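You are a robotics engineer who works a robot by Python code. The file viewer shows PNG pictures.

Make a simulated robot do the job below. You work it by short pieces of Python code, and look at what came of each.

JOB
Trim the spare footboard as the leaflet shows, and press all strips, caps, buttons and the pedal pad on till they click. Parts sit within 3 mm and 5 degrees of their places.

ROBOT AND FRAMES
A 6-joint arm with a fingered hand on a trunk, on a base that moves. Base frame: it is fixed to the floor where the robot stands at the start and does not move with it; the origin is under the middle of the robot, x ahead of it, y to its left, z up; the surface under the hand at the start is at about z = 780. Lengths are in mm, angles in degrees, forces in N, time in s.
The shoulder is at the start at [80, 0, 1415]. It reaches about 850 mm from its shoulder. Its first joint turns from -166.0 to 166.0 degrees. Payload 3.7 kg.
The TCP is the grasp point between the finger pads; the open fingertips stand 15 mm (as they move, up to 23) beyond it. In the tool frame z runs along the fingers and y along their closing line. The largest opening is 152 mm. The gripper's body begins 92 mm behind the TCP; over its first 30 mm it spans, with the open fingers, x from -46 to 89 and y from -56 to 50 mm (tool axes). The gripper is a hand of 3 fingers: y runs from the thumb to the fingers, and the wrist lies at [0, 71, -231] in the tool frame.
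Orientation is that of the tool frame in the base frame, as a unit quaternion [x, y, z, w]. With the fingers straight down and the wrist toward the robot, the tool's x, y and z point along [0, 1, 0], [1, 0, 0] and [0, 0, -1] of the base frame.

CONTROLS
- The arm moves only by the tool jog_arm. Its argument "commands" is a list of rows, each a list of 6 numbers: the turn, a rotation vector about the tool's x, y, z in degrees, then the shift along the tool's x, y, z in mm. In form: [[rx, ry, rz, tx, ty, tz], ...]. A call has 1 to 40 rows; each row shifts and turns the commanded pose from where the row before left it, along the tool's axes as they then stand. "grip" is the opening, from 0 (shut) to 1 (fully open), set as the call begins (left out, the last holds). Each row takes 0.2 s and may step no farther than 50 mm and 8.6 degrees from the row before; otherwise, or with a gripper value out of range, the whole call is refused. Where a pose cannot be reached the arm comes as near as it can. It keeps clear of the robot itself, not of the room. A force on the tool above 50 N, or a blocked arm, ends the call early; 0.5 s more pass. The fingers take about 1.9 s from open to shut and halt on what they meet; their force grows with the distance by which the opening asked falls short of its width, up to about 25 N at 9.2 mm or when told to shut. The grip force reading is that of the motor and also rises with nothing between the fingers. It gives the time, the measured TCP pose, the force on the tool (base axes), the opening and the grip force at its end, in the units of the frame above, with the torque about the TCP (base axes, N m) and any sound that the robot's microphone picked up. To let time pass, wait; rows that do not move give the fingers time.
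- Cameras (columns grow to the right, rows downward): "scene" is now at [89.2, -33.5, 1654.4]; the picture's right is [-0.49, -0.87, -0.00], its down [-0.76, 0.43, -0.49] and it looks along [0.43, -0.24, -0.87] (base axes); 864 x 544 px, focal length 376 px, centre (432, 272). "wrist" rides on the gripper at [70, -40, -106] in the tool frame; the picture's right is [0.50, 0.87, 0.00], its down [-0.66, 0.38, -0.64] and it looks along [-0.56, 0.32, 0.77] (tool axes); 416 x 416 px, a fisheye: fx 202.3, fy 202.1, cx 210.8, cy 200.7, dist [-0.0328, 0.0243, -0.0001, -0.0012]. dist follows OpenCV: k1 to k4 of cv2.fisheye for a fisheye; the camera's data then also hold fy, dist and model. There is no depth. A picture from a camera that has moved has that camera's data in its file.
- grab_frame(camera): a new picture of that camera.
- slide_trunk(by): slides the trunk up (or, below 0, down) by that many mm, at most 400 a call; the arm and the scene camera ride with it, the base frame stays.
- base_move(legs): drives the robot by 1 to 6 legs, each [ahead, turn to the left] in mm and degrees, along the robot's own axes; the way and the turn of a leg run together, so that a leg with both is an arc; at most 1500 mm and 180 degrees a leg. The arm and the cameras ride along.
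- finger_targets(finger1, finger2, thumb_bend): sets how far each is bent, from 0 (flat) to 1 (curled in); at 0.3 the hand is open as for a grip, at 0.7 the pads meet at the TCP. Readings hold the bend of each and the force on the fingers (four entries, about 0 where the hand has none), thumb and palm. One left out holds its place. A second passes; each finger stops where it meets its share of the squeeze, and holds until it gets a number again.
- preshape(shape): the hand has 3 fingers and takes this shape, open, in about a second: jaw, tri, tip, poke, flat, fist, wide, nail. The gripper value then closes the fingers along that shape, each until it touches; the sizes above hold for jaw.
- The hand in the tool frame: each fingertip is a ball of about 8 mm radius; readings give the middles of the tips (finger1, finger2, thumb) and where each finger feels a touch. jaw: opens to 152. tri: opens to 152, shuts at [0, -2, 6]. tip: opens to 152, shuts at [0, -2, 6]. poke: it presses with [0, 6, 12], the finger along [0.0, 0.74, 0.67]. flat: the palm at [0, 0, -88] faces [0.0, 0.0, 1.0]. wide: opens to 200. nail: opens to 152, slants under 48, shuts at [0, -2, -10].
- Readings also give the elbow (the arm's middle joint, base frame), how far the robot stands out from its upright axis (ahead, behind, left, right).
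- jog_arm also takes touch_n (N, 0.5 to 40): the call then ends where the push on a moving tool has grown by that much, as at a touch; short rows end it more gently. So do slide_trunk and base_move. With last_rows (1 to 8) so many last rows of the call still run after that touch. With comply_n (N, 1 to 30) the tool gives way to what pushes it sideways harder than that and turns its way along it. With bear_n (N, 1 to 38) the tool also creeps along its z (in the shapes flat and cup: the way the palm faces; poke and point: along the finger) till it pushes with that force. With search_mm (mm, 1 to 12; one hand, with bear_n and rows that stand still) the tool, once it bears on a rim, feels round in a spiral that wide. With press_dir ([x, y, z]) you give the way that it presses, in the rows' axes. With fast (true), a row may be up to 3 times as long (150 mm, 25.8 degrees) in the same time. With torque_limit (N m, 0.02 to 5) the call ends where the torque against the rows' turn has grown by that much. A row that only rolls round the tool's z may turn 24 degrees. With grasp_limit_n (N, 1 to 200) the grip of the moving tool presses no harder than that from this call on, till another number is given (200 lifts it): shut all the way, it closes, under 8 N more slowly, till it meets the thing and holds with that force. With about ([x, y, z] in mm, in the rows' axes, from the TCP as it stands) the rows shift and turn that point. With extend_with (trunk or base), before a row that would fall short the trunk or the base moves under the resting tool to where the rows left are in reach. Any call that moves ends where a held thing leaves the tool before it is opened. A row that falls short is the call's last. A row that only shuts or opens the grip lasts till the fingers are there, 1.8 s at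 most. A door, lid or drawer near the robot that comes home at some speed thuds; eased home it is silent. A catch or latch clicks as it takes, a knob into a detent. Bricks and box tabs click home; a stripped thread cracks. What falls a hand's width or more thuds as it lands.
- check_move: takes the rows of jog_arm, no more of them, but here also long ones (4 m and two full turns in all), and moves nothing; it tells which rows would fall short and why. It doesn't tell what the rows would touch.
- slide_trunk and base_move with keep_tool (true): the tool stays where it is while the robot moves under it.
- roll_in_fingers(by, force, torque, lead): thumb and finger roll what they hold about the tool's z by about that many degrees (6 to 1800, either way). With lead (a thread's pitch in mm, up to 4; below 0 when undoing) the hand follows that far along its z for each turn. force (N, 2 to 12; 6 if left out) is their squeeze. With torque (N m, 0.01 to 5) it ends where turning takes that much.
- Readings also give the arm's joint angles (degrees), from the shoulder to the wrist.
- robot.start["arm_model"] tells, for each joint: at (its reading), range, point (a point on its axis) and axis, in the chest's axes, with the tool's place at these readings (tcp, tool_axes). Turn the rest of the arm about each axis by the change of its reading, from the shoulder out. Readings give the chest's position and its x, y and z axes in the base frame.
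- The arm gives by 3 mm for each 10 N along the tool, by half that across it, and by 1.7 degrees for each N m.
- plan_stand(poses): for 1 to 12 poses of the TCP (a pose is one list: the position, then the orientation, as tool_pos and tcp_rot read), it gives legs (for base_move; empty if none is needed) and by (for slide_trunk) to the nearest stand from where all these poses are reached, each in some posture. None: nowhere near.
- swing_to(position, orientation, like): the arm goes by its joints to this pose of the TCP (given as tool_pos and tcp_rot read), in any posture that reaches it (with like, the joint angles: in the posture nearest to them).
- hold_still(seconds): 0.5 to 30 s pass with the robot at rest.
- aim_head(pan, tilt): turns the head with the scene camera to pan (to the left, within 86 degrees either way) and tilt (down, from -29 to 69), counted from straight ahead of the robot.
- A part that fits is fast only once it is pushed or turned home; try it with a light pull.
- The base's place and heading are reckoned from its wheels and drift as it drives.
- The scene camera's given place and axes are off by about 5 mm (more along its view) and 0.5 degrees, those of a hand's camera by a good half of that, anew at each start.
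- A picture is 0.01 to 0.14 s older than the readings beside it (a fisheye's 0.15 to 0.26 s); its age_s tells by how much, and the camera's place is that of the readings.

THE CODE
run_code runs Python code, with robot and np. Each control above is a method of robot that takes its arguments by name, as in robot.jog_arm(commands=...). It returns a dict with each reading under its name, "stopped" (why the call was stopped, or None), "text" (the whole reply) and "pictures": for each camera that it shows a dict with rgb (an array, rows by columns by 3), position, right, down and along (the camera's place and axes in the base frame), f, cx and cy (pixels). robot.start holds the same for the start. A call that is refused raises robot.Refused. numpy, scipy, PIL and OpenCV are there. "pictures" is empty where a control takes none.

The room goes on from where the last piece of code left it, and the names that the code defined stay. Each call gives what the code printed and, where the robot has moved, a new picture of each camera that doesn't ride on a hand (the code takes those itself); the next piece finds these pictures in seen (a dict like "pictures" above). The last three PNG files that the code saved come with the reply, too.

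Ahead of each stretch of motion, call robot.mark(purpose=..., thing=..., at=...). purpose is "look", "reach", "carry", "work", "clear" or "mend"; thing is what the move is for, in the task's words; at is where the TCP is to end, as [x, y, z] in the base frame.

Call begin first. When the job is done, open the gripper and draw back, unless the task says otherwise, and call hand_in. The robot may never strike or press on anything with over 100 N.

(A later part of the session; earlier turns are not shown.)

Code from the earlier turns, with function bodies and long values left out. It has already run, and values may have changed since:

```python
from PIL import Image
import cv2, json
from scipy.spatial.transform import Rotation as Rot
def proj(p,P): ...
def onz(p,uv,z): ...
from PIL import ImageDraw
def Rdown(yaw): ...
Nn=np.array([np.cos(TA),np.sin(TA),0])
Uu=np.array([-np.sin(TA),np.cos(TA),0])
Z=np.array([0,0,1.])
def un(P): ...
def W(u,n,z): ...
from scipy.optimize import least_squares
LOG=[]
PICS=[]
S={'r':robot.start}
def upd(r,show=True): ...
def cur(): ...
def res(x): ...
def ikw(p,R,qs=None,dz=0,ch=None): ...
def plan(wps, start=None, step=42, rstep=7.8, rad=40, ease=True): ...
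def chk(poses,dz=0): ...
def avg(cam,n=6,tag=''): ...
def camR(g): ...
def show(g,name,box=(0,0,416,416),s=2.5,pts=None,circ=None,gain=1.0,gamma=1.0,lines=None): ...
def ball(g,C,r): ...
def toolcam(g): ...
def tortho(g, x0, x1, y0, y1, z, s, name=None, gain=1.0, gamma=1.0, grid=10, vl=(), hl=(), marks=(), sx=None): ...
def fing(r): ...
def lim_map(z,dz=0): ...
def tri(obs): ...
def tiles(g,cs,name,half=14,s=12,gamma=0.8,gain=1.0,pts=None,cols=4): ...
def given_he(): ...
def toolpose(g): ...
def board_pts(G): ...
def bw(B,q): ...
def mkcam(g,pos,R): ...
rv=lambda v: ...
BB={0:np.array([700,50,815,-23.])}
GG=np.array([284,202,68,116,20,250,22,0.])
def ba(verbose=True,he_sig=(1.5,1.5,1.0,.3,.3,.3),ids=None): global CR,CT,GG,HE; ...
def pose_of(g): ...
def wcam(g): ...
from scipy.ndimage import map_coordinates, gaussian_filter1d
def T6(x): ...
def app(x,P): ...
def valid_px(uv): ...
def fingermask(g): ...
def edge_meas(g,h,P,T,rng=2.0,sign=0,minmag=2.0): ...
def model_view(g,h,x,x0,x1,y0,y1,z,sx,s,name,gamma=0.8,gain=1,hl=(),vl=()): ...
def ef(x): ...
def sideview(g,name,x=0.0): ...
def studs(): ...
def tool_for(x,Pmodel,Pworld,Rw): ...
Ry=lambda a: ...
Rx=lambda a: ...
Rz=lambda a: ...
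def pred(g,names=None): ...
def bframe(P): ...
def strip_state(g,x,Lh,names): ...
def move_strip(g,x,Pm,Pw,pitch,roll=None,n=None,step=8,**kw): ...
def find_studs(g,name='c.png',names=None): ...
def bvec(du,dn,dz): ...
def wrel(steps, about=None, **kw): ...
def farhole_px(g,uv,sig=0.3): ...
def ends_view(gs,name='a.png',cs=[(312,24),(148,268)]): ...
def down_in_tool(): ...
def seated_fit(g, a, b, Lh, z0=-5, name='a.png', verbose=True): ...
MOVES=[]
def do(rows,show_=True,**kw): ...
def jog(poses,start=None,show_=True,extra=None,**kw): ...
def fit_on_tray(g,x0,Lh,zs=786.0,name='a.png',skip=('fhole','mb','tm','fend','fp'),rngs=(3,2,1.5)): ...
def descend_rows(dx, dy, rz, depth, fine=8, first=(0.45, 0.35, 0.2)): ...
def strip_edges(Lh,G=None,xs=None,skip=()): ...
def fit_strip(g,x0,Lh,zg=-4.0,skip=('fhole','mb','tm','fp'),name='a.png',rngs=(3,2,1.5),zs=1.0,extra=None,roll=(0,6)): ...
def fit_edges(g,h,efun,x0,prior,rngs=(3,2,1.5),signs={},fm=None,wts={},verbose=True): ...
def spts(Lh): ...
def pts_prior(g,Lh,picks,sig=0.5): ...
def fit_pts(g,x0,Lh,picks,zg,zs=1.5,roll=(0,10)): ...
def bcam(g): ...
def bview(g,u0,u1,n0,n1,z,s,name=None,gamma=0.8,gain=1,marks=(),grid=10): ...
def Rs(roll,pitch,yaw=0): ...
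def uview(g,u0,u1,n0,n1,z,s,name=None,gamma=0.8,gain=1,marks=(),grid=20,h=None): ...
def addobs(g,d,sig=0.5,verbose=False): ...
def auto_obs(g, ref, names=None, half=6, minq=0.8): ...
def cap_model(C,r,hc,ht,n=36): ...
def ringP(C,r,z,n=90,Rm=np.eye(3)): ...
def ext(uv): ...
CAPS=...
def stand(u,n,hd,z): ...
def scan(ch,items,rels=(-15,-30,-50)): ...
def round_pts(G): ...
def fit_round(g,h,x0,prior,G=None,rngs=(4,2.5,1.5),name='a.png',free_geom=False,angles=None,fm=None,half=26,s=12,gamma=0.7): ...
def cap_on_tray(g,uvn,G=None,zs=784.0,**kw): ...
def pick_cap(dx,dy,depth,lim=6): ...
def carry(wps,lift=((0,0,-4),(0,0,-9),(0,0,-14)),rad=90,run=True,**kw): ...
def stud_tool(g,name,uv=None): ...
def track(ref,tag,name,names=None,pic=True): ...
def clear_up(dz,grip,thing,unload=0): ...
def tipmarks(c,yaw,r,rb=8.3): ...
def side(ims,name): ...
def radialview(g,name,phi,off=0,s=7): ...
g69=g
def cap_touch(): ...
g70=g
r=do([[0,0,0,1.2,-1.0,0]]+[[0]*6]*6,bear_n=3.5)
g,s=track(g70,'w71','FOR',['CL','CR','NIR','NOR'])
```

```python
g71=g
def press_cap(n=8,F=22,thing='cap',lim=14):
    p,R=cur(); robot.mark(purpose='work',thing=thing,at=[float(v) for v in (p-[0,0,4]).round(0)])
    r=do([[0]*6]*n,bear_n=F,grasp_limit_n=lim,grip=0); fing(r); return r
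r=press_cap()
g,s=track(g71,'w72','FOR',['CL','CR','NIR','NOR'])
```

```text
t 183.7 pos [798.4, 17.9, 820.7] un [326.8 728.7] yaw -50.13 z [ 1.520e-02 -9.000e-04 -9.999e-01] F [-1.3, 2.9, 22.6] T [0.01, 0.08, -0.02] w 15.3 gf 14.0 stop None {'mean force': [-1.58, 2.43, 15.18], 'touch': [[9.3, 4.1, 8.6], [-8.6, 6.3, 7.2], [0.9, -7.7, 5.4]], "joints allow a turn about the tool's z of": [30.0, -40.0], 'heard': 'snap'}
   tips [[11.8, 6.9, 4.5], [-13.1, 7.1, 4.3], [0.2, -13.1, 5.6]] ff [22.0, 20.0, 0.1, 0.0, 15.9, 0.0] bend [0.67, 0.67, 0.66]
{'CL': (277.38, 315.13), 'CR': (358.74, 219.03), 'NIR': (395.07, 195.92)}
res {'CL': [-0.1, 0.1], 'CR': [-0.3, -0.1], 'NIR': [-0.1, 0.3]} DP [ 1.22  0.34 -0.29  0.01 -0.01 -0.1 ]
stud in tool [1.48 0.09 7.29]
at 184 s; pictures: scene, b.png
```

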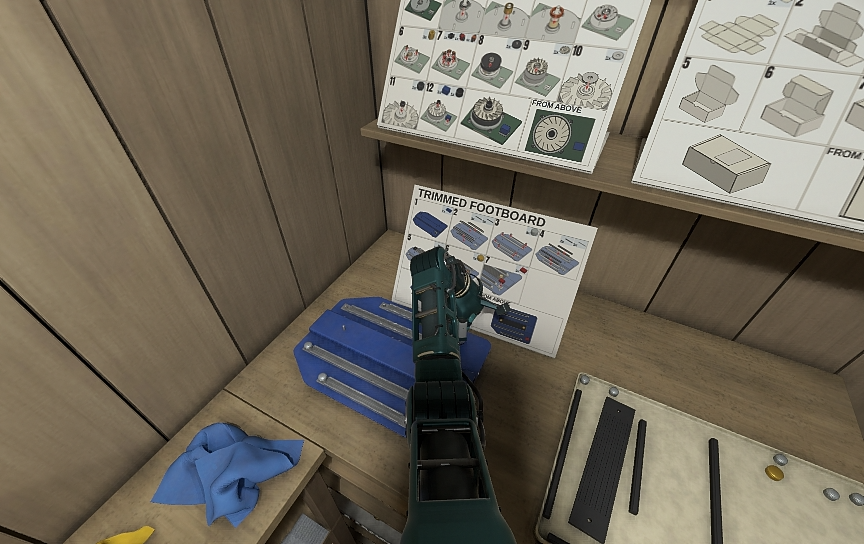

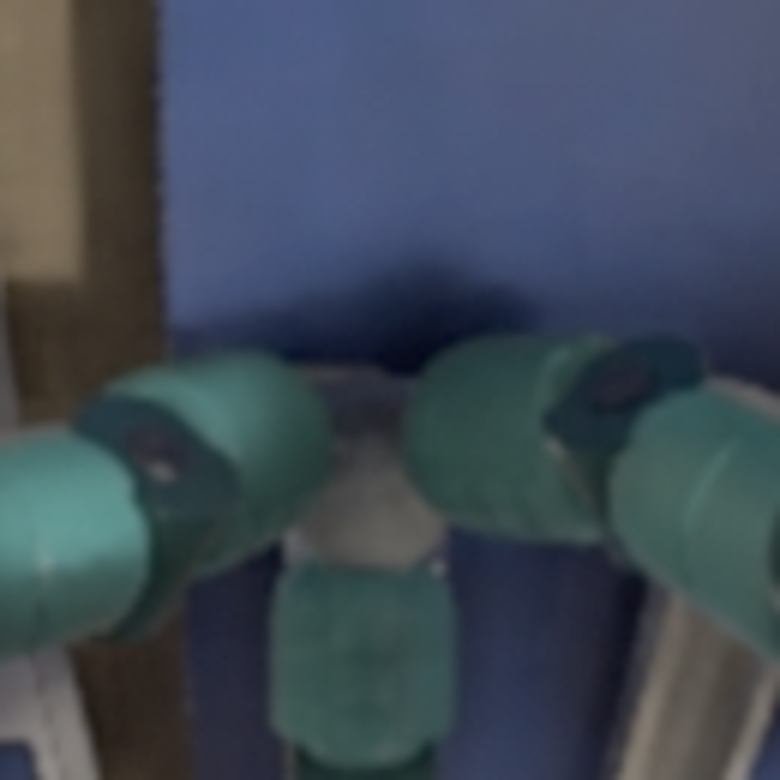

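```python
def leave(thing,grip=0.17,dz=28,unload=12):
    p,R=cur(); robot.mark(purpose='clear',thing=thing,at=[float(v) for v in (p+[0,0,dz]).round(0)])
    do([[0,0,0,0,0,-unload*0.6],[0,0,0,0,0,-unload*0.4]],show_=False)
    return do([[0,0,0,0,0,-1.5],[0,0,0,0,0,-dz*0.4],[0,0,0,0,0,-dz*0.6]],grip=grip)
r=leave('cap',dz=42)
ST=studs(); su={k:un(v) for k,v in ST.items()}
def margin(ch,items):
    worst=[]
    for nm,(u,n,zs,yaws) in items.items():
        best=None
        for yaw in yaws:
            m=1e9
            for z in zs:
                q,e,pts=ikw(W(u,n,z),Rdown(yaw),ch=ch)
                mm=min(q[5]+115,q[3]-25,172-abs(q[6]))-5*e; m=min(m,mm)
            if best is None or m>best[0]: best=(round(m),yaw)
        worst.append((nm,)+best)
    return worst
itemsQ={'c6':(-310,755,(797,830),(-85,)),'c7':(-374,731,(797,830),(-85,)),'c8':(-412,743,(797,830),(-74,)),
 'FIR':(*su['FIR'],(808,852),(-50,8.5)),'NIR':(*su['NIR'],(808,852),(8.5,)),'NOR':(*su['NOR'],(808,852),(-50,))}
for u in (-20,-50,-80):
  for hd in (0,-15,-30):
    for z in (1227,1187):
        w=margin(stand(u,125,hd,z),itemsQ); print(u,hd,z,min(x[1] for x in w),w)
```

```text
t 185.4 pos [800.7, 16.8, 862.7] un [326.7 731.2] yaw -50.23 z [ 0.0051 -0.0024 -1.    ] F [0.0, 0.0, 1.0] T [0.0, 0.0, -0.01] w 25.8 gf 0.1 stop None {"joints allow a turn about the tool's z of": [40.0, -40.0]}
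-20 0 1227 -101 [('c6', 5, -85), ('c7', -17, -85), ('c8', -101, -74), ('FIR', 13, -50), ('NIR', 5, 8.5), ('NOR', 1, -50)]
-20 0 1187 -81 [('c6', 17, -85), ('c7', 10, -85), ('c8', -59, -74), ('FIR', 22, -50), ('NIR', 3, 8.5), ('NOR', -81, -50)]
-20 -15 1227 -71 [('c6', 10, -85), ('c7', 4, -85), ('c8', -71, -74), ('FIR', -14, -50), ('NIR', 6, 8.5), ('NOR', 2, -50)]
-20 -15 1187 -55 [('c6', 20, -85), ('c7', 17, -85), ('c8', -29, -74), ('FIR', 10, -50), ('NIR', 5, 8.5), ('NOR', -55, -50)]
-20 -30 1227 -60 [('c6', 10, -85), ('c7', 7, -85), ('c8', -60, -74), ('FIR', 0, 8.5), ('NIR', 7, 8.5), ('NOR', 4, -50)]
-20 -30 1187 -18 [('c6', 20, -85), ('c7', 18, -85), ('c8', -18, -74), ('FIR', -7, 8.5), ('NIR', 6, 8.5), ('NOR', -13, -50)]
-50 0 1227 -46 [('c6', 16, -85), ('c7', 12, -85), ('c8', -46, -74), ('FIR', -2, 8.5), ('NIR', 7, 8.5), ('NOR', 2, -50)]
-50 0 1187 -49 [('c6', 24, -85), ('c7', 21, -85), ('c8', -2, -74), ('FIR', 4, -50), ('NIR', 6, 8.5), ('NOR', -49, -50)]
-50 -15 1227 -18 [('c6', 19, -85), ('c7', 17, -85), ('c8', -18, -74), ('FIR', 2, 8.5), ('NIR', 9, 8.5), ('NOR', 4, -50)]
-50 -15 1187 -15 [('c6', 27, -85), ('c7', 26, -85), ('c8', 9, -74), ('FIR', 1, 8.5), ('NIR', 7, 8.5), ('NOR', -15, -50)]
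-50 -30 1227 -8 [('c6', 18, -85), ('c7', 18, -85), ('c8', -8, -74), ('FIR', 4, 8.5), ('NIR', 10, 8.5), ('NOR', 6, -50)]
-50 -30 1187 2 [('c6', 26, -85), ('c7', 26, -85), ('c8', 12, -74), ('FIR', 3, 8.5), ('NIR', 9, 8.5), ('NOR', 2, -50)]
-80 0 1227 3 [('c6', 22, -85), ('c7', 22, -85), ('c8', 3, -74), ('FIR', 3, 8.5), ('NIR', 10, 8.5), ('NOR', 4, -50)]
-80 0 1187 -5 [('c6', 30, -85), ('c7', 27, -85), ('c8', 15, -74), ('FIR', 2, 8.5), ('NIR', 8, 8.5), ('NOR', -5, -50)]
-80 -15 1227 1 [('c6', 24, -85), ('c7', 25, -85), ('c8', 11, -74), ('FIR', 1, 8.5), ('NIR', 12, 8.5), ('NOR', 6, -50)]
-80 -15 1187 2 [('c6', 32, -85), ('c7', 29, -85), ('c8', 16, -74), ('FIR', 4, 8.5), ('NIR', 10, 8.5), ('NOR', 2, -50)]
-80 -30 1227 -62 [('c6', 23, -85), ('c7', 25, -85), ('c8', 12, -74), ('FIR', -62, 8.5), ('NIR', 13, 8.5), ('NOR', 10, -50)]
-80 -30 1187 -23 [('c6', 30, -85), ('c7', 30, -85), ('c8', 18, -74), ('FIR', -23, 8.5), ('NIR', 11, 8.5), ('NOR', 5, -50)]
at 185 s; pictures: scene
```

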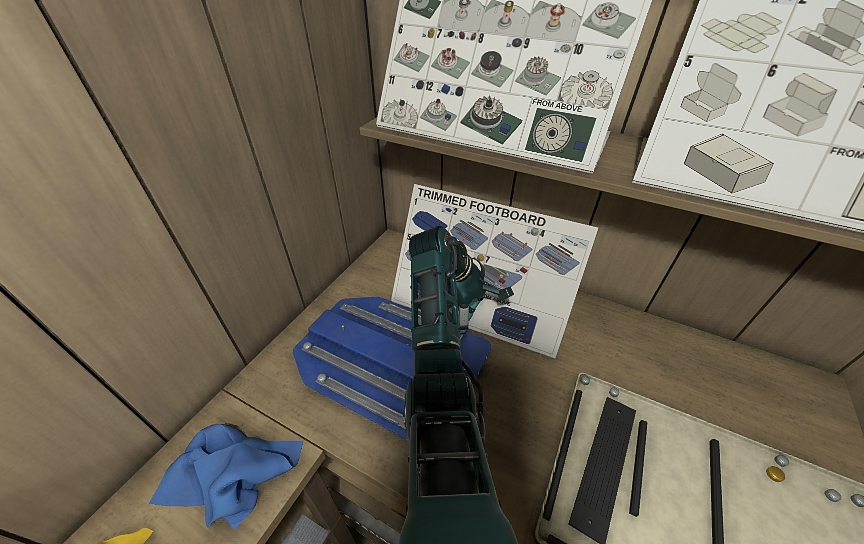

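```python
tr=[]
for l in LOG:
    b=l.get('robot x, y, heading')
    if b and (not tr or np.abs(np.array(b)-tr[-1]).max()>3): tr.append(np.array(b))
print([(un(np.r_[b[:2],0]).round().tolist(),round(b[2]+22.87,1)) for b in tr])
print([(x['id'],x['tag']) for x in PICS if x['cam']=='scene'])
byt={x['tag']:x for x in PICS}
def floorview(g,z=0,s=0.4):
    h=wcam(g) if g['cam']=='wrist' else g
    us=1000-np.arange(int(1900*s))/s; ns=700-np.arange(int(1700*s))/s; A_,B_=np.meshgrid(us,ns); P=A_[...,None]*Uu+B_[...,None]*Nn+z*Z
    uv=proj(h,P).astype(np.float32); d=(P-h['position']); c=(d@np.array(h['along']))/np.linalg.norm(d,axis=-1)
    im=cv2.remap(g['rgb'],uv[...,0],uv[...,1],cv2.INTER_CUBIC); im[c<0.45]=0
    I=Image.fromarray(np.clip(255*(im/255.)**0.7,0,255).astype(np.uint8)); dd=ImageDraw.Draw(I)
    for u in range(-800,1001,200):
        dd.text(((1000-u)*s,2),str(u),fill=(255,255,0))
        for n in range(-1000,701,200): dd.ellipse([(1000-u)*s-1,(700-n)*s-1,(1000-u)*s+1,(700-n)*s+1],fill=(255,0,255))
    for n in range(-1000,701,200): dd.text((2,(700-n)*s),str(n),fill=(255,255,0))
    b=un(np.r_[g['base'][:2],0]); dd.ellipse([(1000-b[0]-268)*s,(700-b[1]-268)*s,(1000-b[0]+268)*s,(700-b[1]+268)*s],outline=(255,0,0))
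    return I
side([floorview(byt['w59']),floorview(byt['w56'])],'a.png')
side([floorview(byt['w49']),floorview(byt['w44'])],'b.png')
```

```text
[([94.0, 121.0], np.float64(-0.7))]
[(1, 'start'), (3, 'standP'), (6, 'leaflet'), (7, 'leaflet'), (16, 'boardA'), (39, 'afterS1'), (56, 's5'), (66, 's6')]
Traceback (most recent call last):
  File "code130", line 22, in <module>
    side([floorview(byt['w49']),floorview(byt['w44'])],'b.png')
                                          ~~~^^^^^^^
KeyError: 'w44'
at 185 s; pictures: a.png
```

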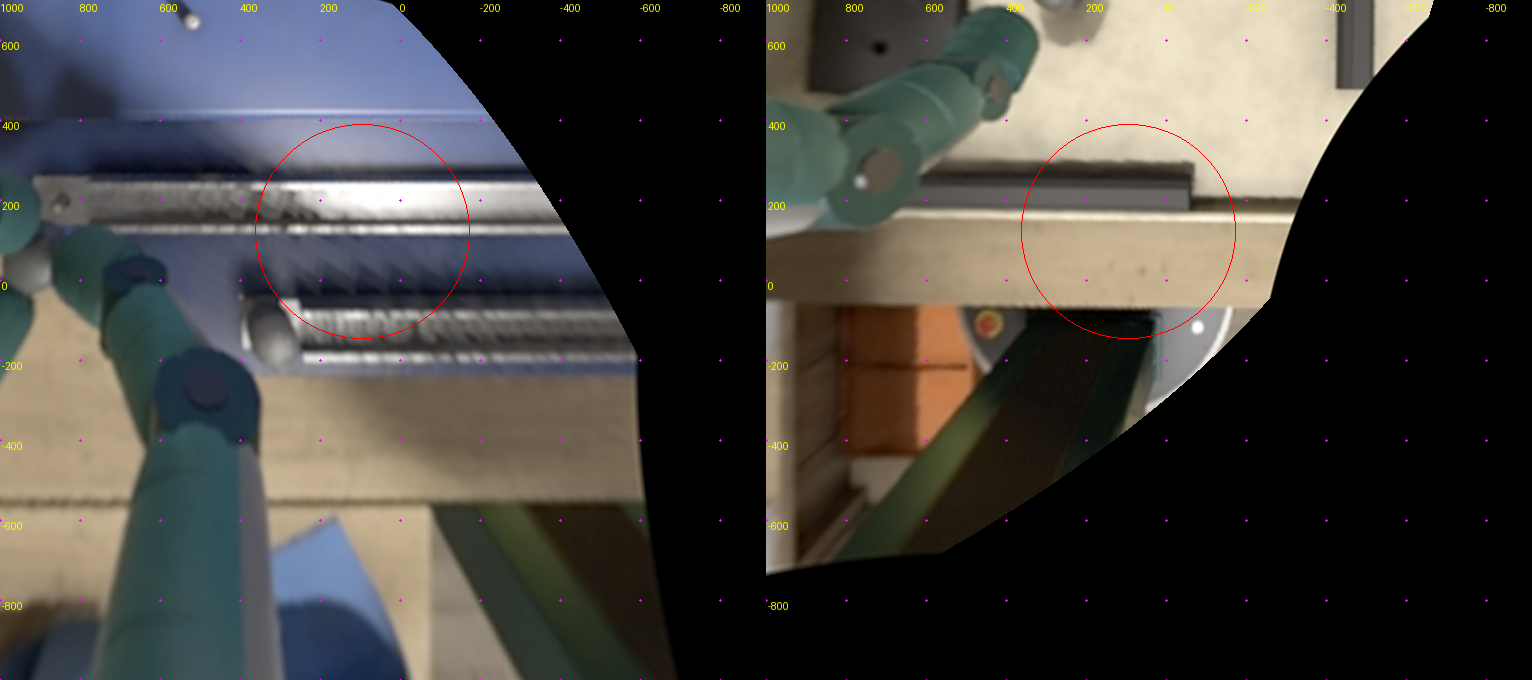

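```python
print([(x['id'],x['tag']) for x in PICS[:56]])
side([Image.fromarray(PICS[1]['rgb']),Image.fromarray(PICS[3]['rgb'])],'a.png')
side([floorview(PICS[0]),floorview(PICS[2])],'b.png')
side([show(PICS[0],None,s=1.8,gamma=0.7),show(PICS[2],None,s=1.8,gamma=0.7)],'c.png')
```

```text
[(0, 'start'), (1, 'start'), (2, 'standP'), (3, 'standP'), (4, 'aboveL1'), (5, 'aboveL1b'), (6, 'leaflet'), (7, 'leaflet'), (8, 'aboveL1b'), (9, 'preL1'), (10, 'preL1'), (11, 'touchL1'), (12, 'closedL1'), (13, 'closedL1'), (14, 'liftL1'), (15, 'boardA'), (16, 'boardA'), (17, 'boardB'), (18, 'boardC'), (19, 'boardD'), (20, 'boardE'), (21, 'boardF'), (22, 'boardG'), (23, 'boardH'), (24, 'boardI'), (25, 'boardJ'), (26, 'press1'), (27, 'press1b'), (28, 'press1c'), (29, 'lift1'), (30, 'preL2'), (31, 'touchL2'), (32, 'closedL2'), (33, 'liftL2'), (34, 'liftL2b'), (35, 'nearInA'), (36, 'nearInB'), (37, 'nearInC'), (38, 'preS1'), (39, 'afterS1'), (40, 'closedS1'), (41, 'liftS1'), (42, 'farOutA'), (43, 'farOutB'), (44, 'farOutC'), (45, 'farOutD'), (46, 'preS2'), (47, 'liftS2'), (48, 'nearOutA'), (49, 'nearOutB'), (50, 'nearOutC'), (51, 'nearOutD'), (52, 'step2done'), (53, 'preC2'), (54, 'touchC2'), (55, 'closedC2')]
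at 185 s; pictures: a.png, b.png, c.png
```

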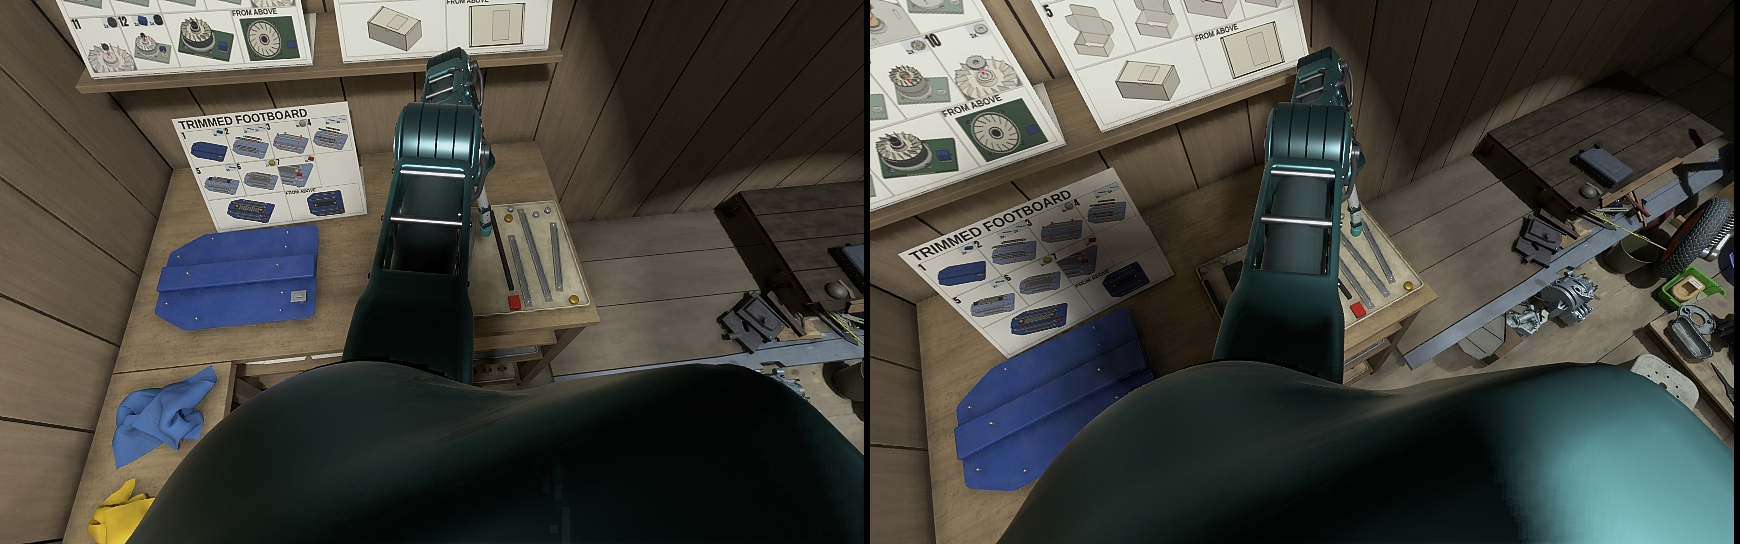

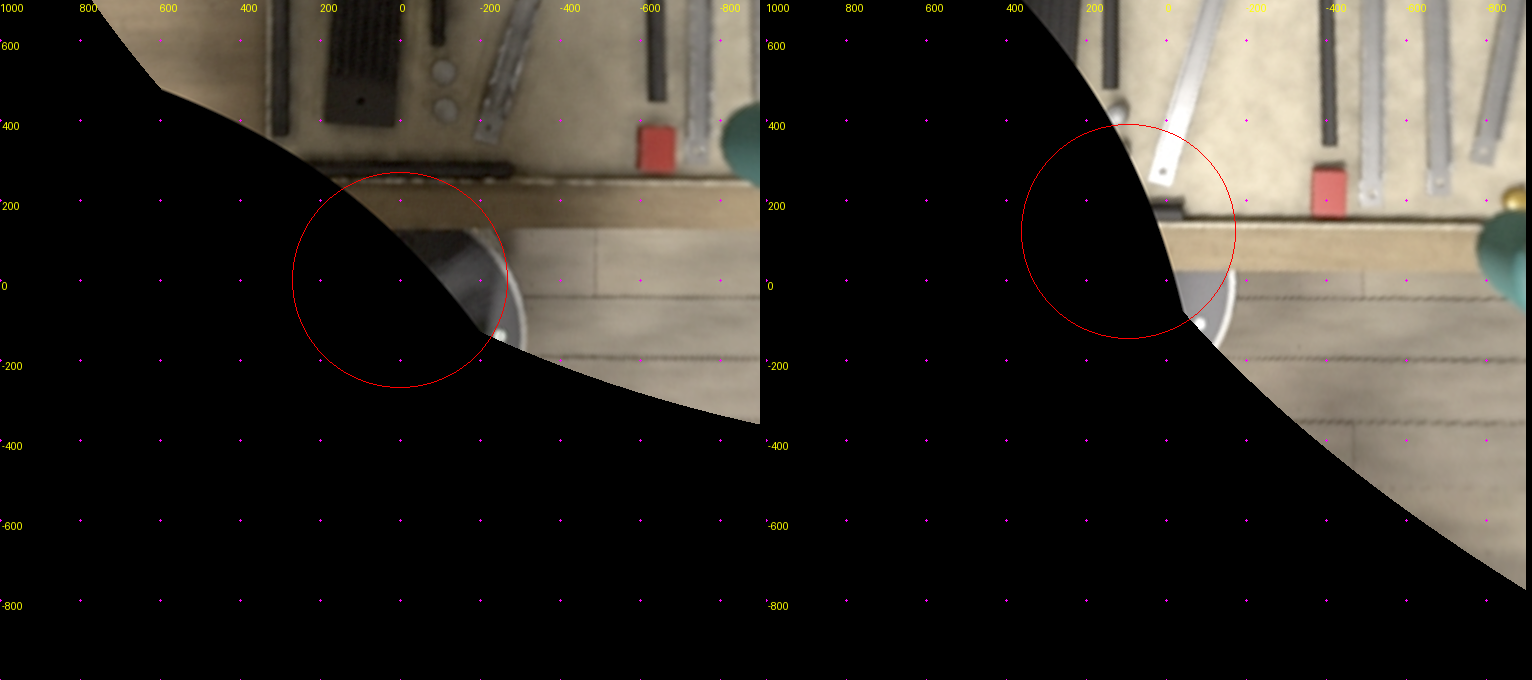

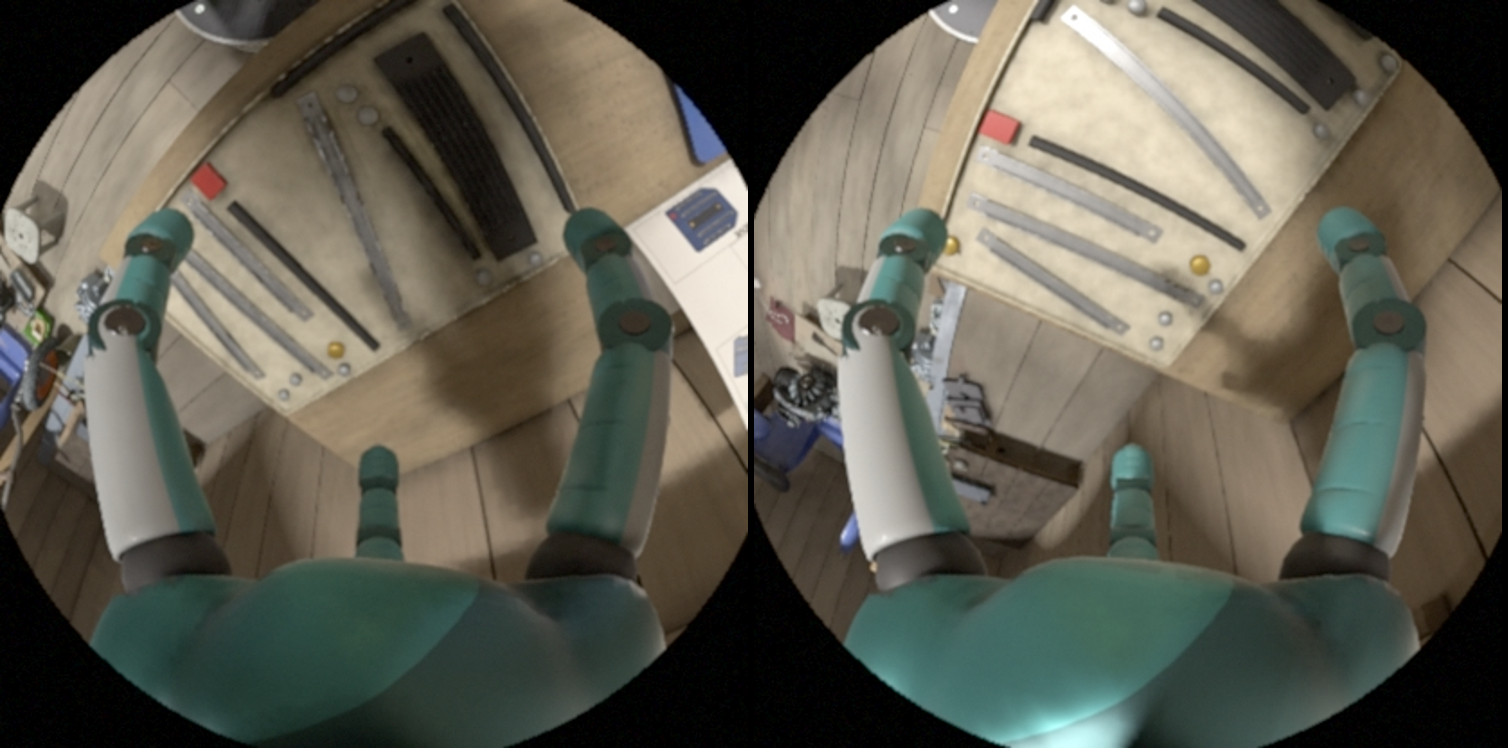

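```python
h=wcam(byt['w59'])
for uv in [(380,264),(404,250),(390,225),(378,240),(372,215),(364,300)]:
    P=onz(h,uv,0); print(uv,un(P).round())
h=wcam(byt['w49'])
for uv in [(330,60),(360,60),(390,80),(400,92),(370,70)]:
    P=onz(h,uv,0); print(uv,un(P).round())
def sim(legs,u,n,hd,ds=5):
    out=[(u,n,hd)]
    for d,t in legs:
        k=max(2,int(max(abs(d)/ds,abs(t)/2)))
        for i in range(k):
            hm=np.radians(hd+t/k/2); u+=d/k*np.sin(hm); n+=d/k*np.cos(hm); hd+=t/k; out.append((u,n,hd))
    return np.array(out)
b=S['r']['robot x, y, heading']; u0,n0=un(np.r_[b[:2],0]); h0=b[2]+22.87; print(u0,n0,h0)
def f(x):
    legs=[[x[0],x[1]],[x[2],x[3]],[x[4],x[5]]]; e=sim(legs,u0,n0,h0)[-1]
    return np.r_[(e-[-75,124,-12])*10,x[0]/8,x[2]/8,x[4]/8,x[1]/3,x[3]/3,x[5]/3]
for x0 in ([-180,45,0,-90,160,30],):
    x=least_squares(f,x0).x; legs=x.reshape(3,2).round(1); T=sim(legs,u0,n0,h0); print(legs,T.min(0).round(),T.max(0).round(),T[-1].round(1))
```

```text
(380, 264) [ -393. -2359.]
(404, 250) [ -847. -2357.]
(390, 225) [ -387. -1348.]
(378, 240) [ -243. -1535.]
(372, 215) [-115. -980.]
(364, 300) [ -314. -4336.]
(330, 60) [377. -82.]
(360, 60) [ 326. -272.]
(390, 80) [ 371. -531.]
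(400, 92) [ 416. -650.]
(370, 70) [ 360. -354.]
94.33128085636285 121.4893388408958 -0.7300000000000004
[[-69.5 -68.3]
 [201.3 -15.4]
 [ 16.3  72.3]] [-75.  68. -84.] [132. 124.  -1.] [-74.9 124.  -12.1]
at 185 s; pictures: none, as the robot has not moved
```

```python
def design(u0,n0,h0,goal,x0,hmax=38,wt=2.0):
    def f(x):
        T=sim(x.reshape(-1,2),u0,n0,h0)
        return np.r_[(T[-1]-goal)*10,x[0::2]/8,x[1::2]/wt,3*max(0,np.abs(T[:,2]).max()-hmax)]
    x=least_squares(f,x0,diff_step=1e-3).x; legs=x.reshape(-1,2).round(1); T=sim(legs,u0,n0,h0)
    print(legs.tolist(),T.min(0).round(),T.max(0).round(),T[-1].round(1)); return legs,T
legs,T=design(u0,n0,h0,[-75,124,-12],[-100,35,-120,-20,100,-45,110,20])
p,R=cur(); rel_=un(p)-[u0,n0]; d_=np.hypot(*rel_); a_=np.degrees(np.arctan2(*rel_))-h0
H=T[:,:2]+d_*np.stack([np.sin(np.radians(T[:,2]+a_)),np.cos(np.radians(T[:,2]+a_))],1); print(H[::8].round().tolist(),H[-1])
legs2,T2=design(u0,n0,h0,[-75,124,-12],[-200,40,5,-70,200,20])
```

```text
[[-146.5, 27.5], [-120.3, -34.2], [135.0, -30.8], [153.6, 26.1]] [ -75. -137.  -38.] [ 94. 124.  27.] [-74.8 124.  -12.1]
[[327.0, 731.0], [403.0, 655.0], [469.0, 569.0], [522.0, 476.0], [509.0, 435.0], [396.0, 477.0], [277.0, 496.0], [161.0, 519.0], [47.0, 569.0], [-73.0, 600.0], [-197.0, 611.0], [-143.0, 663.0], [-83.0, 708.0], [-19.0, 745.0]] [ 32.4227305  767.65002806]
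[[-245.9, 28.4], [1.6, -65.9], [265.2, 26.0]] [ -75. -115.  -38.] [ 94. 124.  28.] [-74.6 124.1 -12.2]
at 185 s; pictures: none, as the robot has not moved
```

```python
def via_base(P,R,goal):
    b=S['r']['robot x, y, heading']; g0=W(goal[0],goal[1],0); dh=b[2]-(goal[2]-22.87)
    return np.r_[b[:2],0]+Rz(dh)@(P-g0), Rz(dh)@R
GQ=(-75,124,-12)
pre=W(*CAPS['c7'],872); P1,R1=via_base(pre,Rdown(-85),GQ); print(un(P1))
p,R=cur(); ps=plan([(p+[0,0,10]+(P1-p)*[0.15,0.15,0],Rz(-3)@R),(P1,R1)],rad=60); o=chk(ps); assert o[:,0].max()<1
robot.mark(purpose='reach',thing='cap',at=[float(v) for v in W(*CAPS['c7'],800).round(0)])
r=jog(ps)
r=upd(robot.base_move(legs=[[-245.0,28.4],[0.0,-65.9],[264.0,26.0]]))
b=r['robot x, y, heading']; print(un(np.r_[b[:2],0]),b[2]+22.87)
EP=1; BB[1]=BB[0].copy()
g=avg('wrist',6,'w73'); show(g,'b.png',gamma=0.8)
```

```text
[-80.27550846 775.21899942]
max err 0.0 J6min -91 J7 -144..-130 J4min 60 elbow zmin 1003 (n 456)
t 188.4 pos [681.7, -376.0, 871.4] un [-81.5 774.2] yaw -73.56 z [-0.0042  0.0014 -1.    ] F [-0.7, -0.4, -0.1] T [-0.03, 0.01, 0.02] w 27.1 gf 0.1 stop None {"joints allow a turn about the tool's z of": [40.0, -20.0]}
t 194.6 pos [529.5, -613.7, 873.1] un [-359.7  726.4] yaw -83.81 z [-0.0042  0.0038 -1.    ] F [-0.4, 0.3, -0.1] T [0.0, 0.01, 0.02] w 27.1 gf 0.1 stop None {}
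[-69.77195174 115.8210894 ] -10.629999999999999
at 195 s; pictures: scene, b.png
```

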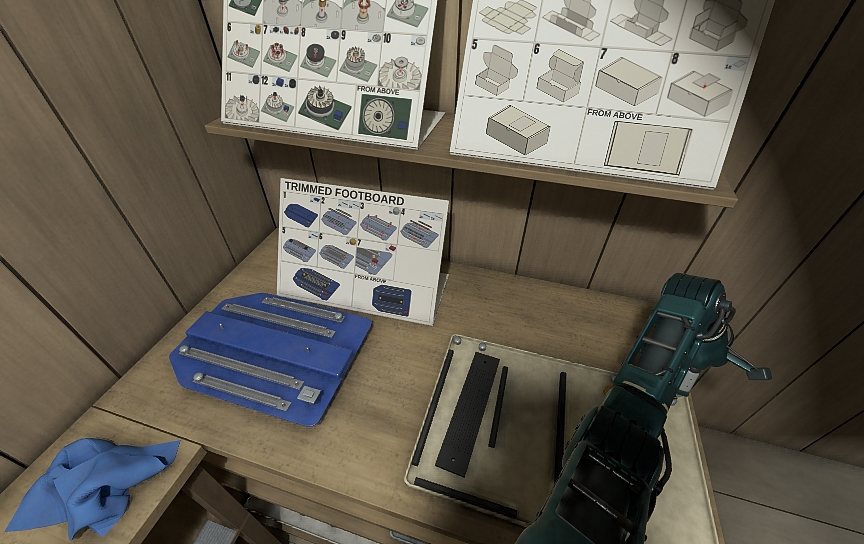

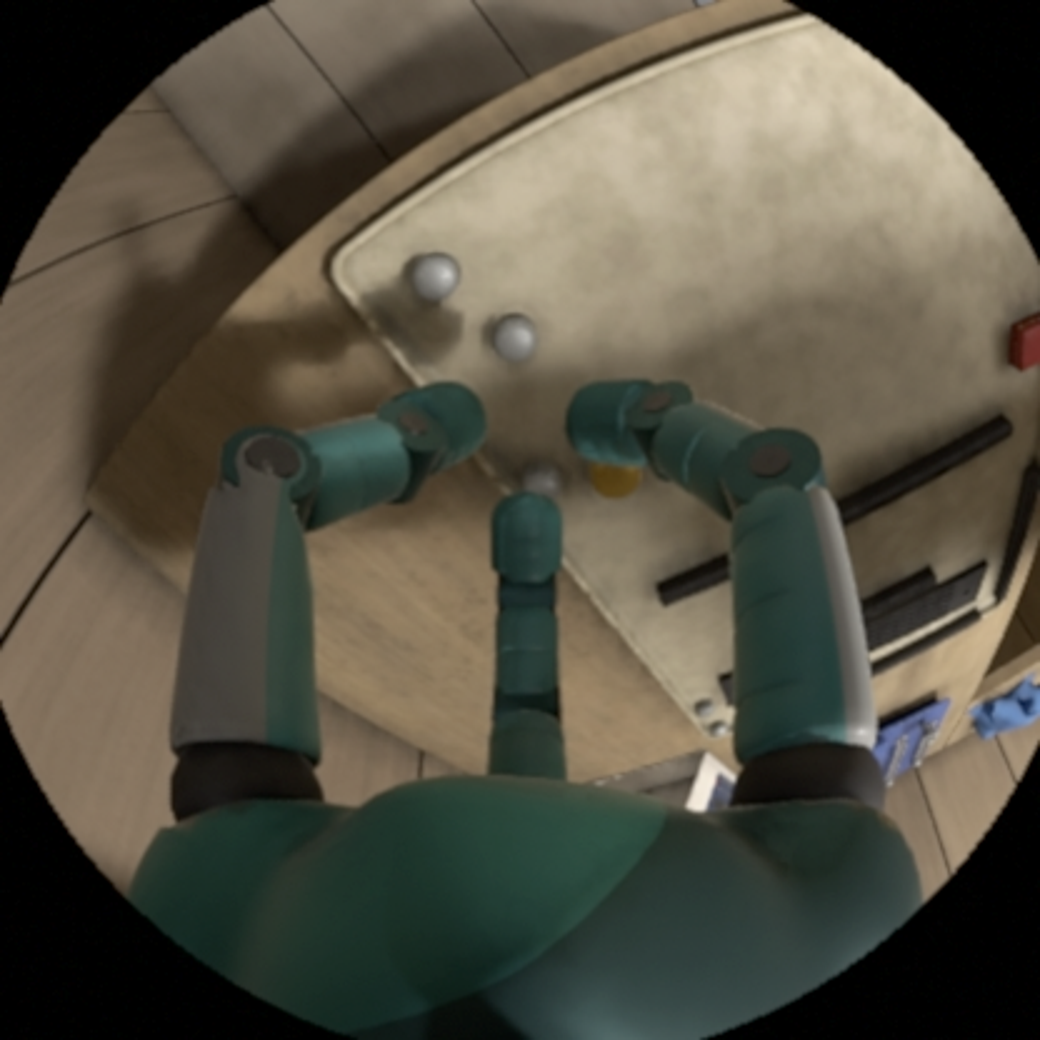

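```python
g73=g; h=wcam(g)
est={k:un(onz(h,np.array(v)/2.5,790)) for k,v in {'c7':(515,338),'c8':(434,276),'c6':(543,482)}.items()}; print(est)
for k in ('c7','c8'):
    xc=cap_on_tray(g,est[k],name=None); p,R=pose_of(g); est[k]=un(p+R@xc[:3])
uview(g,-460,-260,680,800,790,6,'a.png',grid=10,marks=list(est.values()))
gs=avg('scene',6,'s7'); ST=studs()
pr={k:proj(gs,v) for k,v in ST.items()}; print({k:v.round(1).tolist() for k,v in pr.items()})
tiles(gs,list(pr.values()),'c.png',half=11,s=12,cols=5,pts=list(pr.values()))
```

```text
{'c7': array([-366.28735044,  726.64516097]), 'c8': array([-404.95928839,  738.71940811]), 'c6': array([-297.98661061,  753.34367885])}
round fit [ 1.58 -9.48 88.3   0.3  -0.25  0.  ] n 42 median -0.16 mad 0.88
  world [-368.7  728.9]
round fit [  9.2  -49.27  88.11   0.28  -0.25   0.  ] n 41 median -0.18 mad 0.41
  world [-407.2  741.6]
{'FOL': [271.7, 299.0], 'FOR': [343.1, 317.1], 'FIL': [231.8, 305.4], 'FIR': [333.2, 332.2], 'CL': [225.8, 324.3], 'CR': [311.9, 348.3], 'NIL': [189.7, 348.8], 'NIR': [300.6, 382.6], 'NOL': [203.6, 376.7], 'NOR': [287.0, 403.6]}
at 195 s; pictures: a.png, c.png
```

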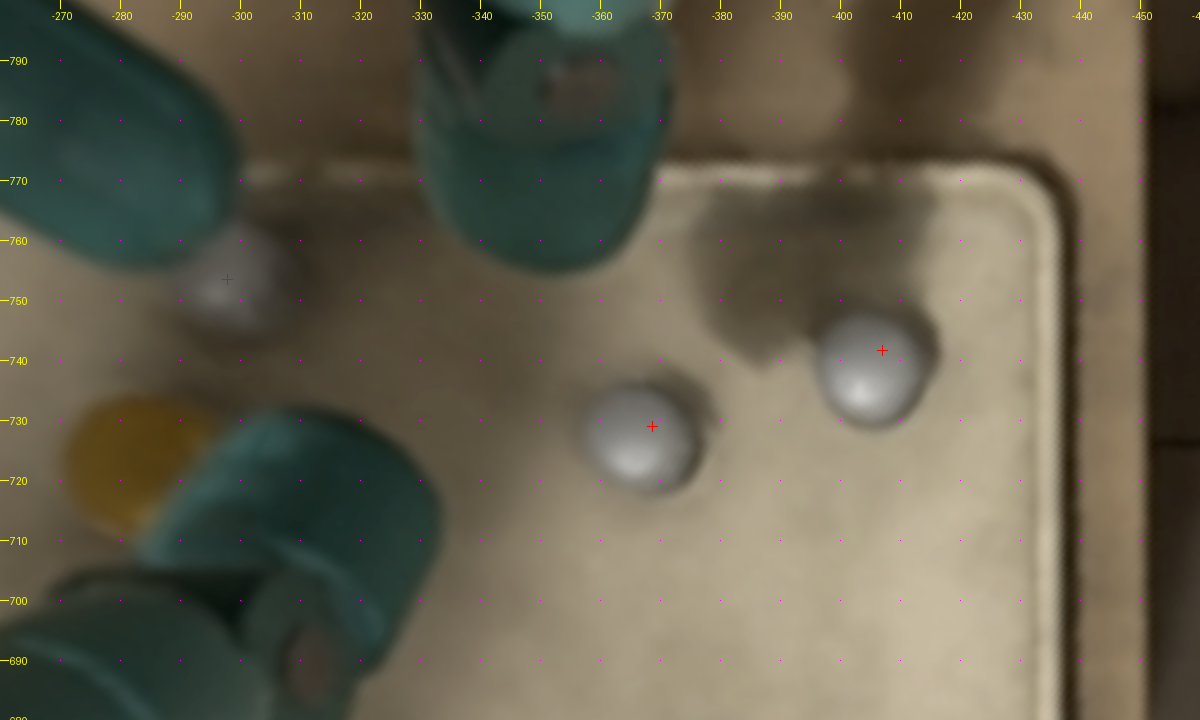

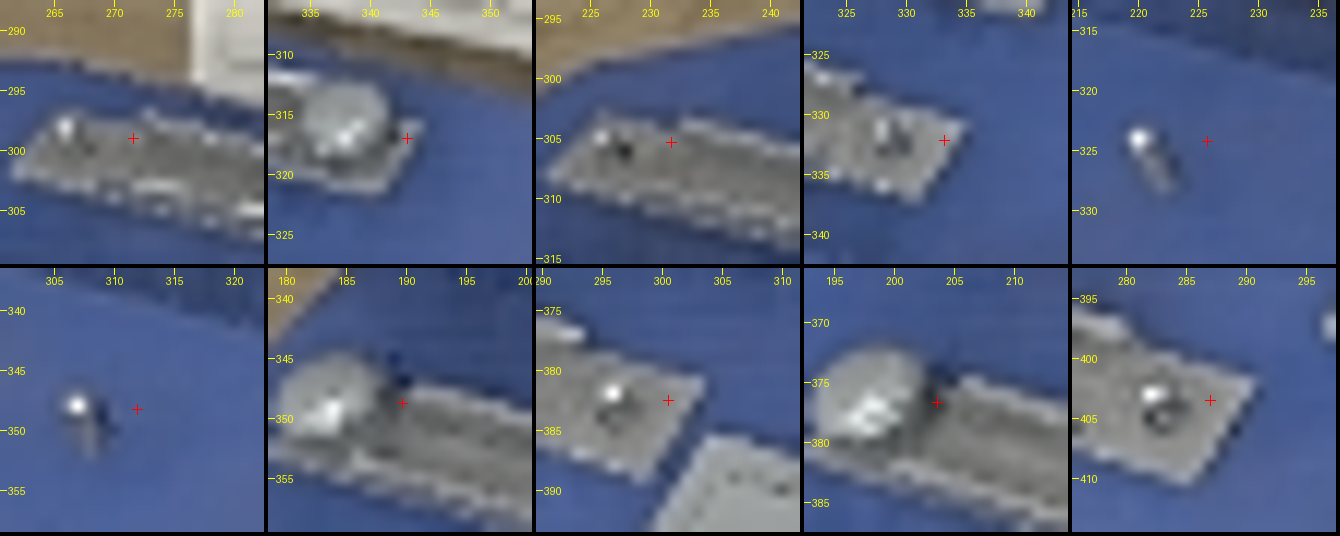

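```python
s5=byt['s5']; EP=0; ST0=studs(); EP=1
pr0={k:proj(s5,v) for k,v in ST0.items()}
tiles(s5,list(pr0.values()),'c.png',half=11,s=12,cols=5,pts=list(pr0.values()))
def blob(g,c,rad=2.5):
    im=cv2.cvtColor(g['rgb'],cv2.COLOR_RGB2GRAY).astype(np.float32); d=cv2.GaussianBlur(im,(0,0),0.7)-cv2.GaussianBlur(im,(0,0),2.0)
    gx=np.arange(-rad,rad+.01,0.1); X,Y=np.meshgrid(c[0]+gx,c[1]+gx); v=map_coordinates(d,[Y,X],order=3); i=np.unravel_index(v.argmax(),v.shape); return np.array([X[i],Y[i]]),v.max()
o7={k:blob(gs,pr[k]+[-5.2,-0.6],1.8) for k in ('FOL','FIL','FIR','CL','CR','NIR','NOR')}; print({k:(v[0]-pr[k]).round(1).tolist() for k,v in o7.items()})
print({k:((blob(s5,pr0[k]+[-2,-1.5],3)[0]-pr0[k]).round(1).tolist()) for k in pr0})
```

```text
{'FOL': [-5.7, -0.9], 'FIL': [-5.9, -0.5], 'FIR': [-5.2, -1.3], 'CL': [-5.7, -0.2], 'CR': [-5.0, -0.4], 'NIR': [-4.7, -0.8], 'NOR': [-4.9, -0.6]}
{'FOL': [-1.8, -2.5], 'FOR': [-4.3, 1.5], 'FIL': [-1.2, -2.9], 'FIR': [0.8, 1.5], 'CL': [-1.3, -2.5], 'CR': [-2.0, -2.9], 'NIL': [-1.1, -2.7], 'NIR': [-1.7, -3.3], 'NOL': [-1.2, -3.0], 'NOR': [-1.4, -3.7]}
at 195 s; pictures: c.png
```

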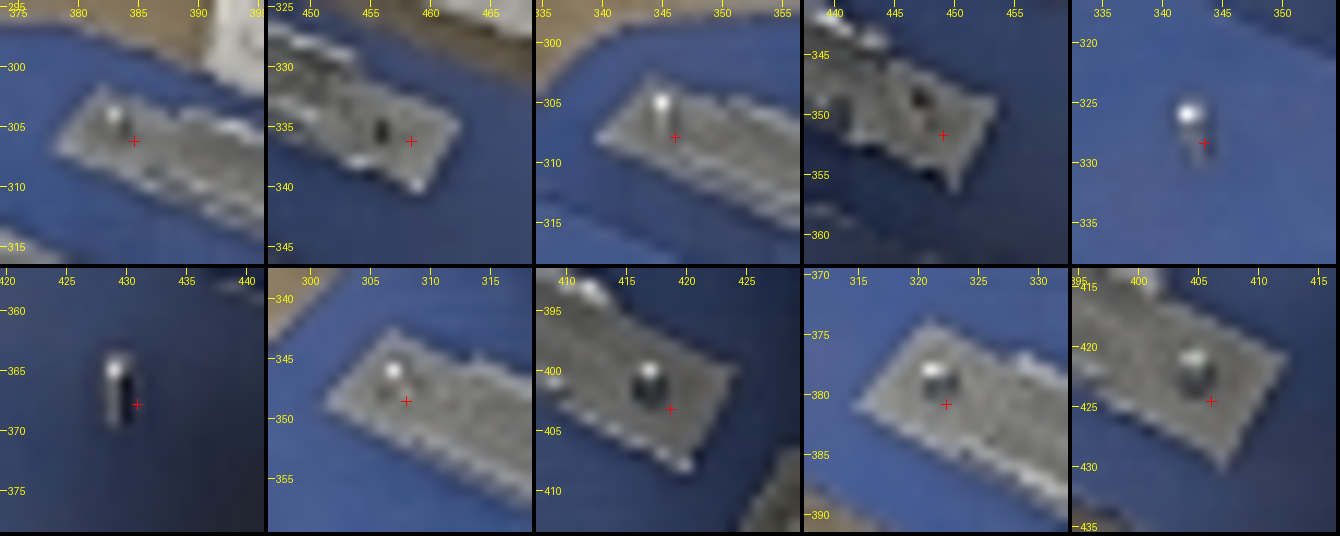

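```python
o5={k:blob(s5,pr0[k]+[-1.5,-2.8],1.8)[0] for k in ('FOL','FIL','CL','CR','NIL','NIR','NOL','NOR')}
def scam(g,x): Rc=camR(g); return mkcam(g,g['position']+Rc@x[:3],Rc@rv(x[3:6]))
XS=least_squares(lambda x:np.r_[np.concatenate([proj(scam(s5,x),ST0[k])-v for k,v in o5.items()])/0.3,x[:3]/5,x[3:]/0.5],np.zeros(6)).x; print(XS.round(2))
def board_from_scene(gs,obs,B0):
    bp=board_pts(GG); h=scam(gs,XS)
    f=lambda x:np.concatenate([proj(h,bw(B0+[x[0],x[1],0,x[2]],bp[k]))-v for k,v in obs.items()])
    s=least_squares(f,np.zeros(3)); print('shift',s.x.round(2),'rms',np.sqrt((s.fun**2).mean()).round(2)); return B0+[s.x[0],s.x[1],0,s.x[2]]
BB[1]=board_from_scene(gs,{k:v[0] for k,v in o7.items()},BB[0]); print(BB)
def ep(P,e0=0,e1=None):
    e1=EP if e1 is None else e1; P=np.asarray(P,float); return BB[e1][:3]*[1,1,0]+Rz(BB[e1][3]-BB[e0][3])@(P-BB[e0][:3]*[1,1,0])
for k in ('c6','c7','c8'): print(k,un(ep(W(*CAPS[k],784))).round(1))
print({k:un(v).round(1).tolist() for k,v in studs().items()})
```

```text
[ 0.61 -0.77 -3.97 -0.42  0.23  0.01]
shift [-4.19  7.62  0.52] rms 0.17
{0: array([691.68102927,  63.55111393, 813.44286115, -23.00333271]), 1: array([687.48631807,  71.1678685 , 813.44286115, -22.47874627])}
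c6 [-297.3  755.9]
c7 [-367.5  730.6]
c8 [-405.4  742.9]
{'FOL': [531.4, 720.7], 'FOR': [333.4, 722.1], 'FIL': [611.4, 672.0], 'FIR': [333.2, 673.9], 'CL': [561.9, 604.2], 'CR': [341.6, 605.7], 'NIL': [610.5, 535.8], 'NIR': [332.3, 537.7], 'NOL': [529.9, 488.2], 'NOR': [331.8, 489.5]}
at 195 s; pictures: none, as the robot has not moved
```

```python
est['c7']=np.array([-366.8,727.6]); est['c8']=np.array([-405.3,739.3])
pre=W(*est['c7'],826); ps=plan([(pre+[0,0,14],Rdown(-73)),(pre,Rdown(-72))],rad=30); o=chk(ps); assert o[:,0].max()<1
r=jog(ps)
g=avg('wrist',6,'w74'); xc=cap_on_tray(g,est['c7'])
def capview(g,c,name='b.png',yaw=None,r=20.5,z=791,half=45,s=7):
    p,R=pose_of(g); yaw=np.degrees(np.arctan2(-R[1,1],-R[0,1])) if yaw is None else yaw
    t=np.linspace(0,6.29,40); ring=np.array(c)+8.8*np.stack([np.sin(t),np.cos(t)],1)
    return uview(g,c[0]-half,c[0]+half,c[1]-half,c[1]+half,z,s,name,marks=tipmarks(c,yaw,r,9)+[np.array(c),ring],grid=10)
p,R=pose_of(g); capview(g,un(p+R@xc[:3]))
```

```text
max err 0.0 J6min -76 J7 -154..-147 J4min 56 elbow zmin 1027 (n 443)
t 195.7 pos [526.6, -621.8, 823.3] un [-368.3  726.9] yaw -72.05 z [ 0.  0. -1.] F [0.9, 0.3, -0.7] T [-0.01, 0.02, 0.02] w 27.1 gf 0.0 stop None {"joints allow a turn about the tool's z of": [40.0, -10.0]}
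round fit [-2.090e+00 -1.600e-01  3.948e+01 -9.000e-02 -1.000e-02 -0.000e+00] n 38 median 0.09 mad 0.22
  world [-366.7  728.8]
at 196 s; pictures: scene, a.png, b.png
```

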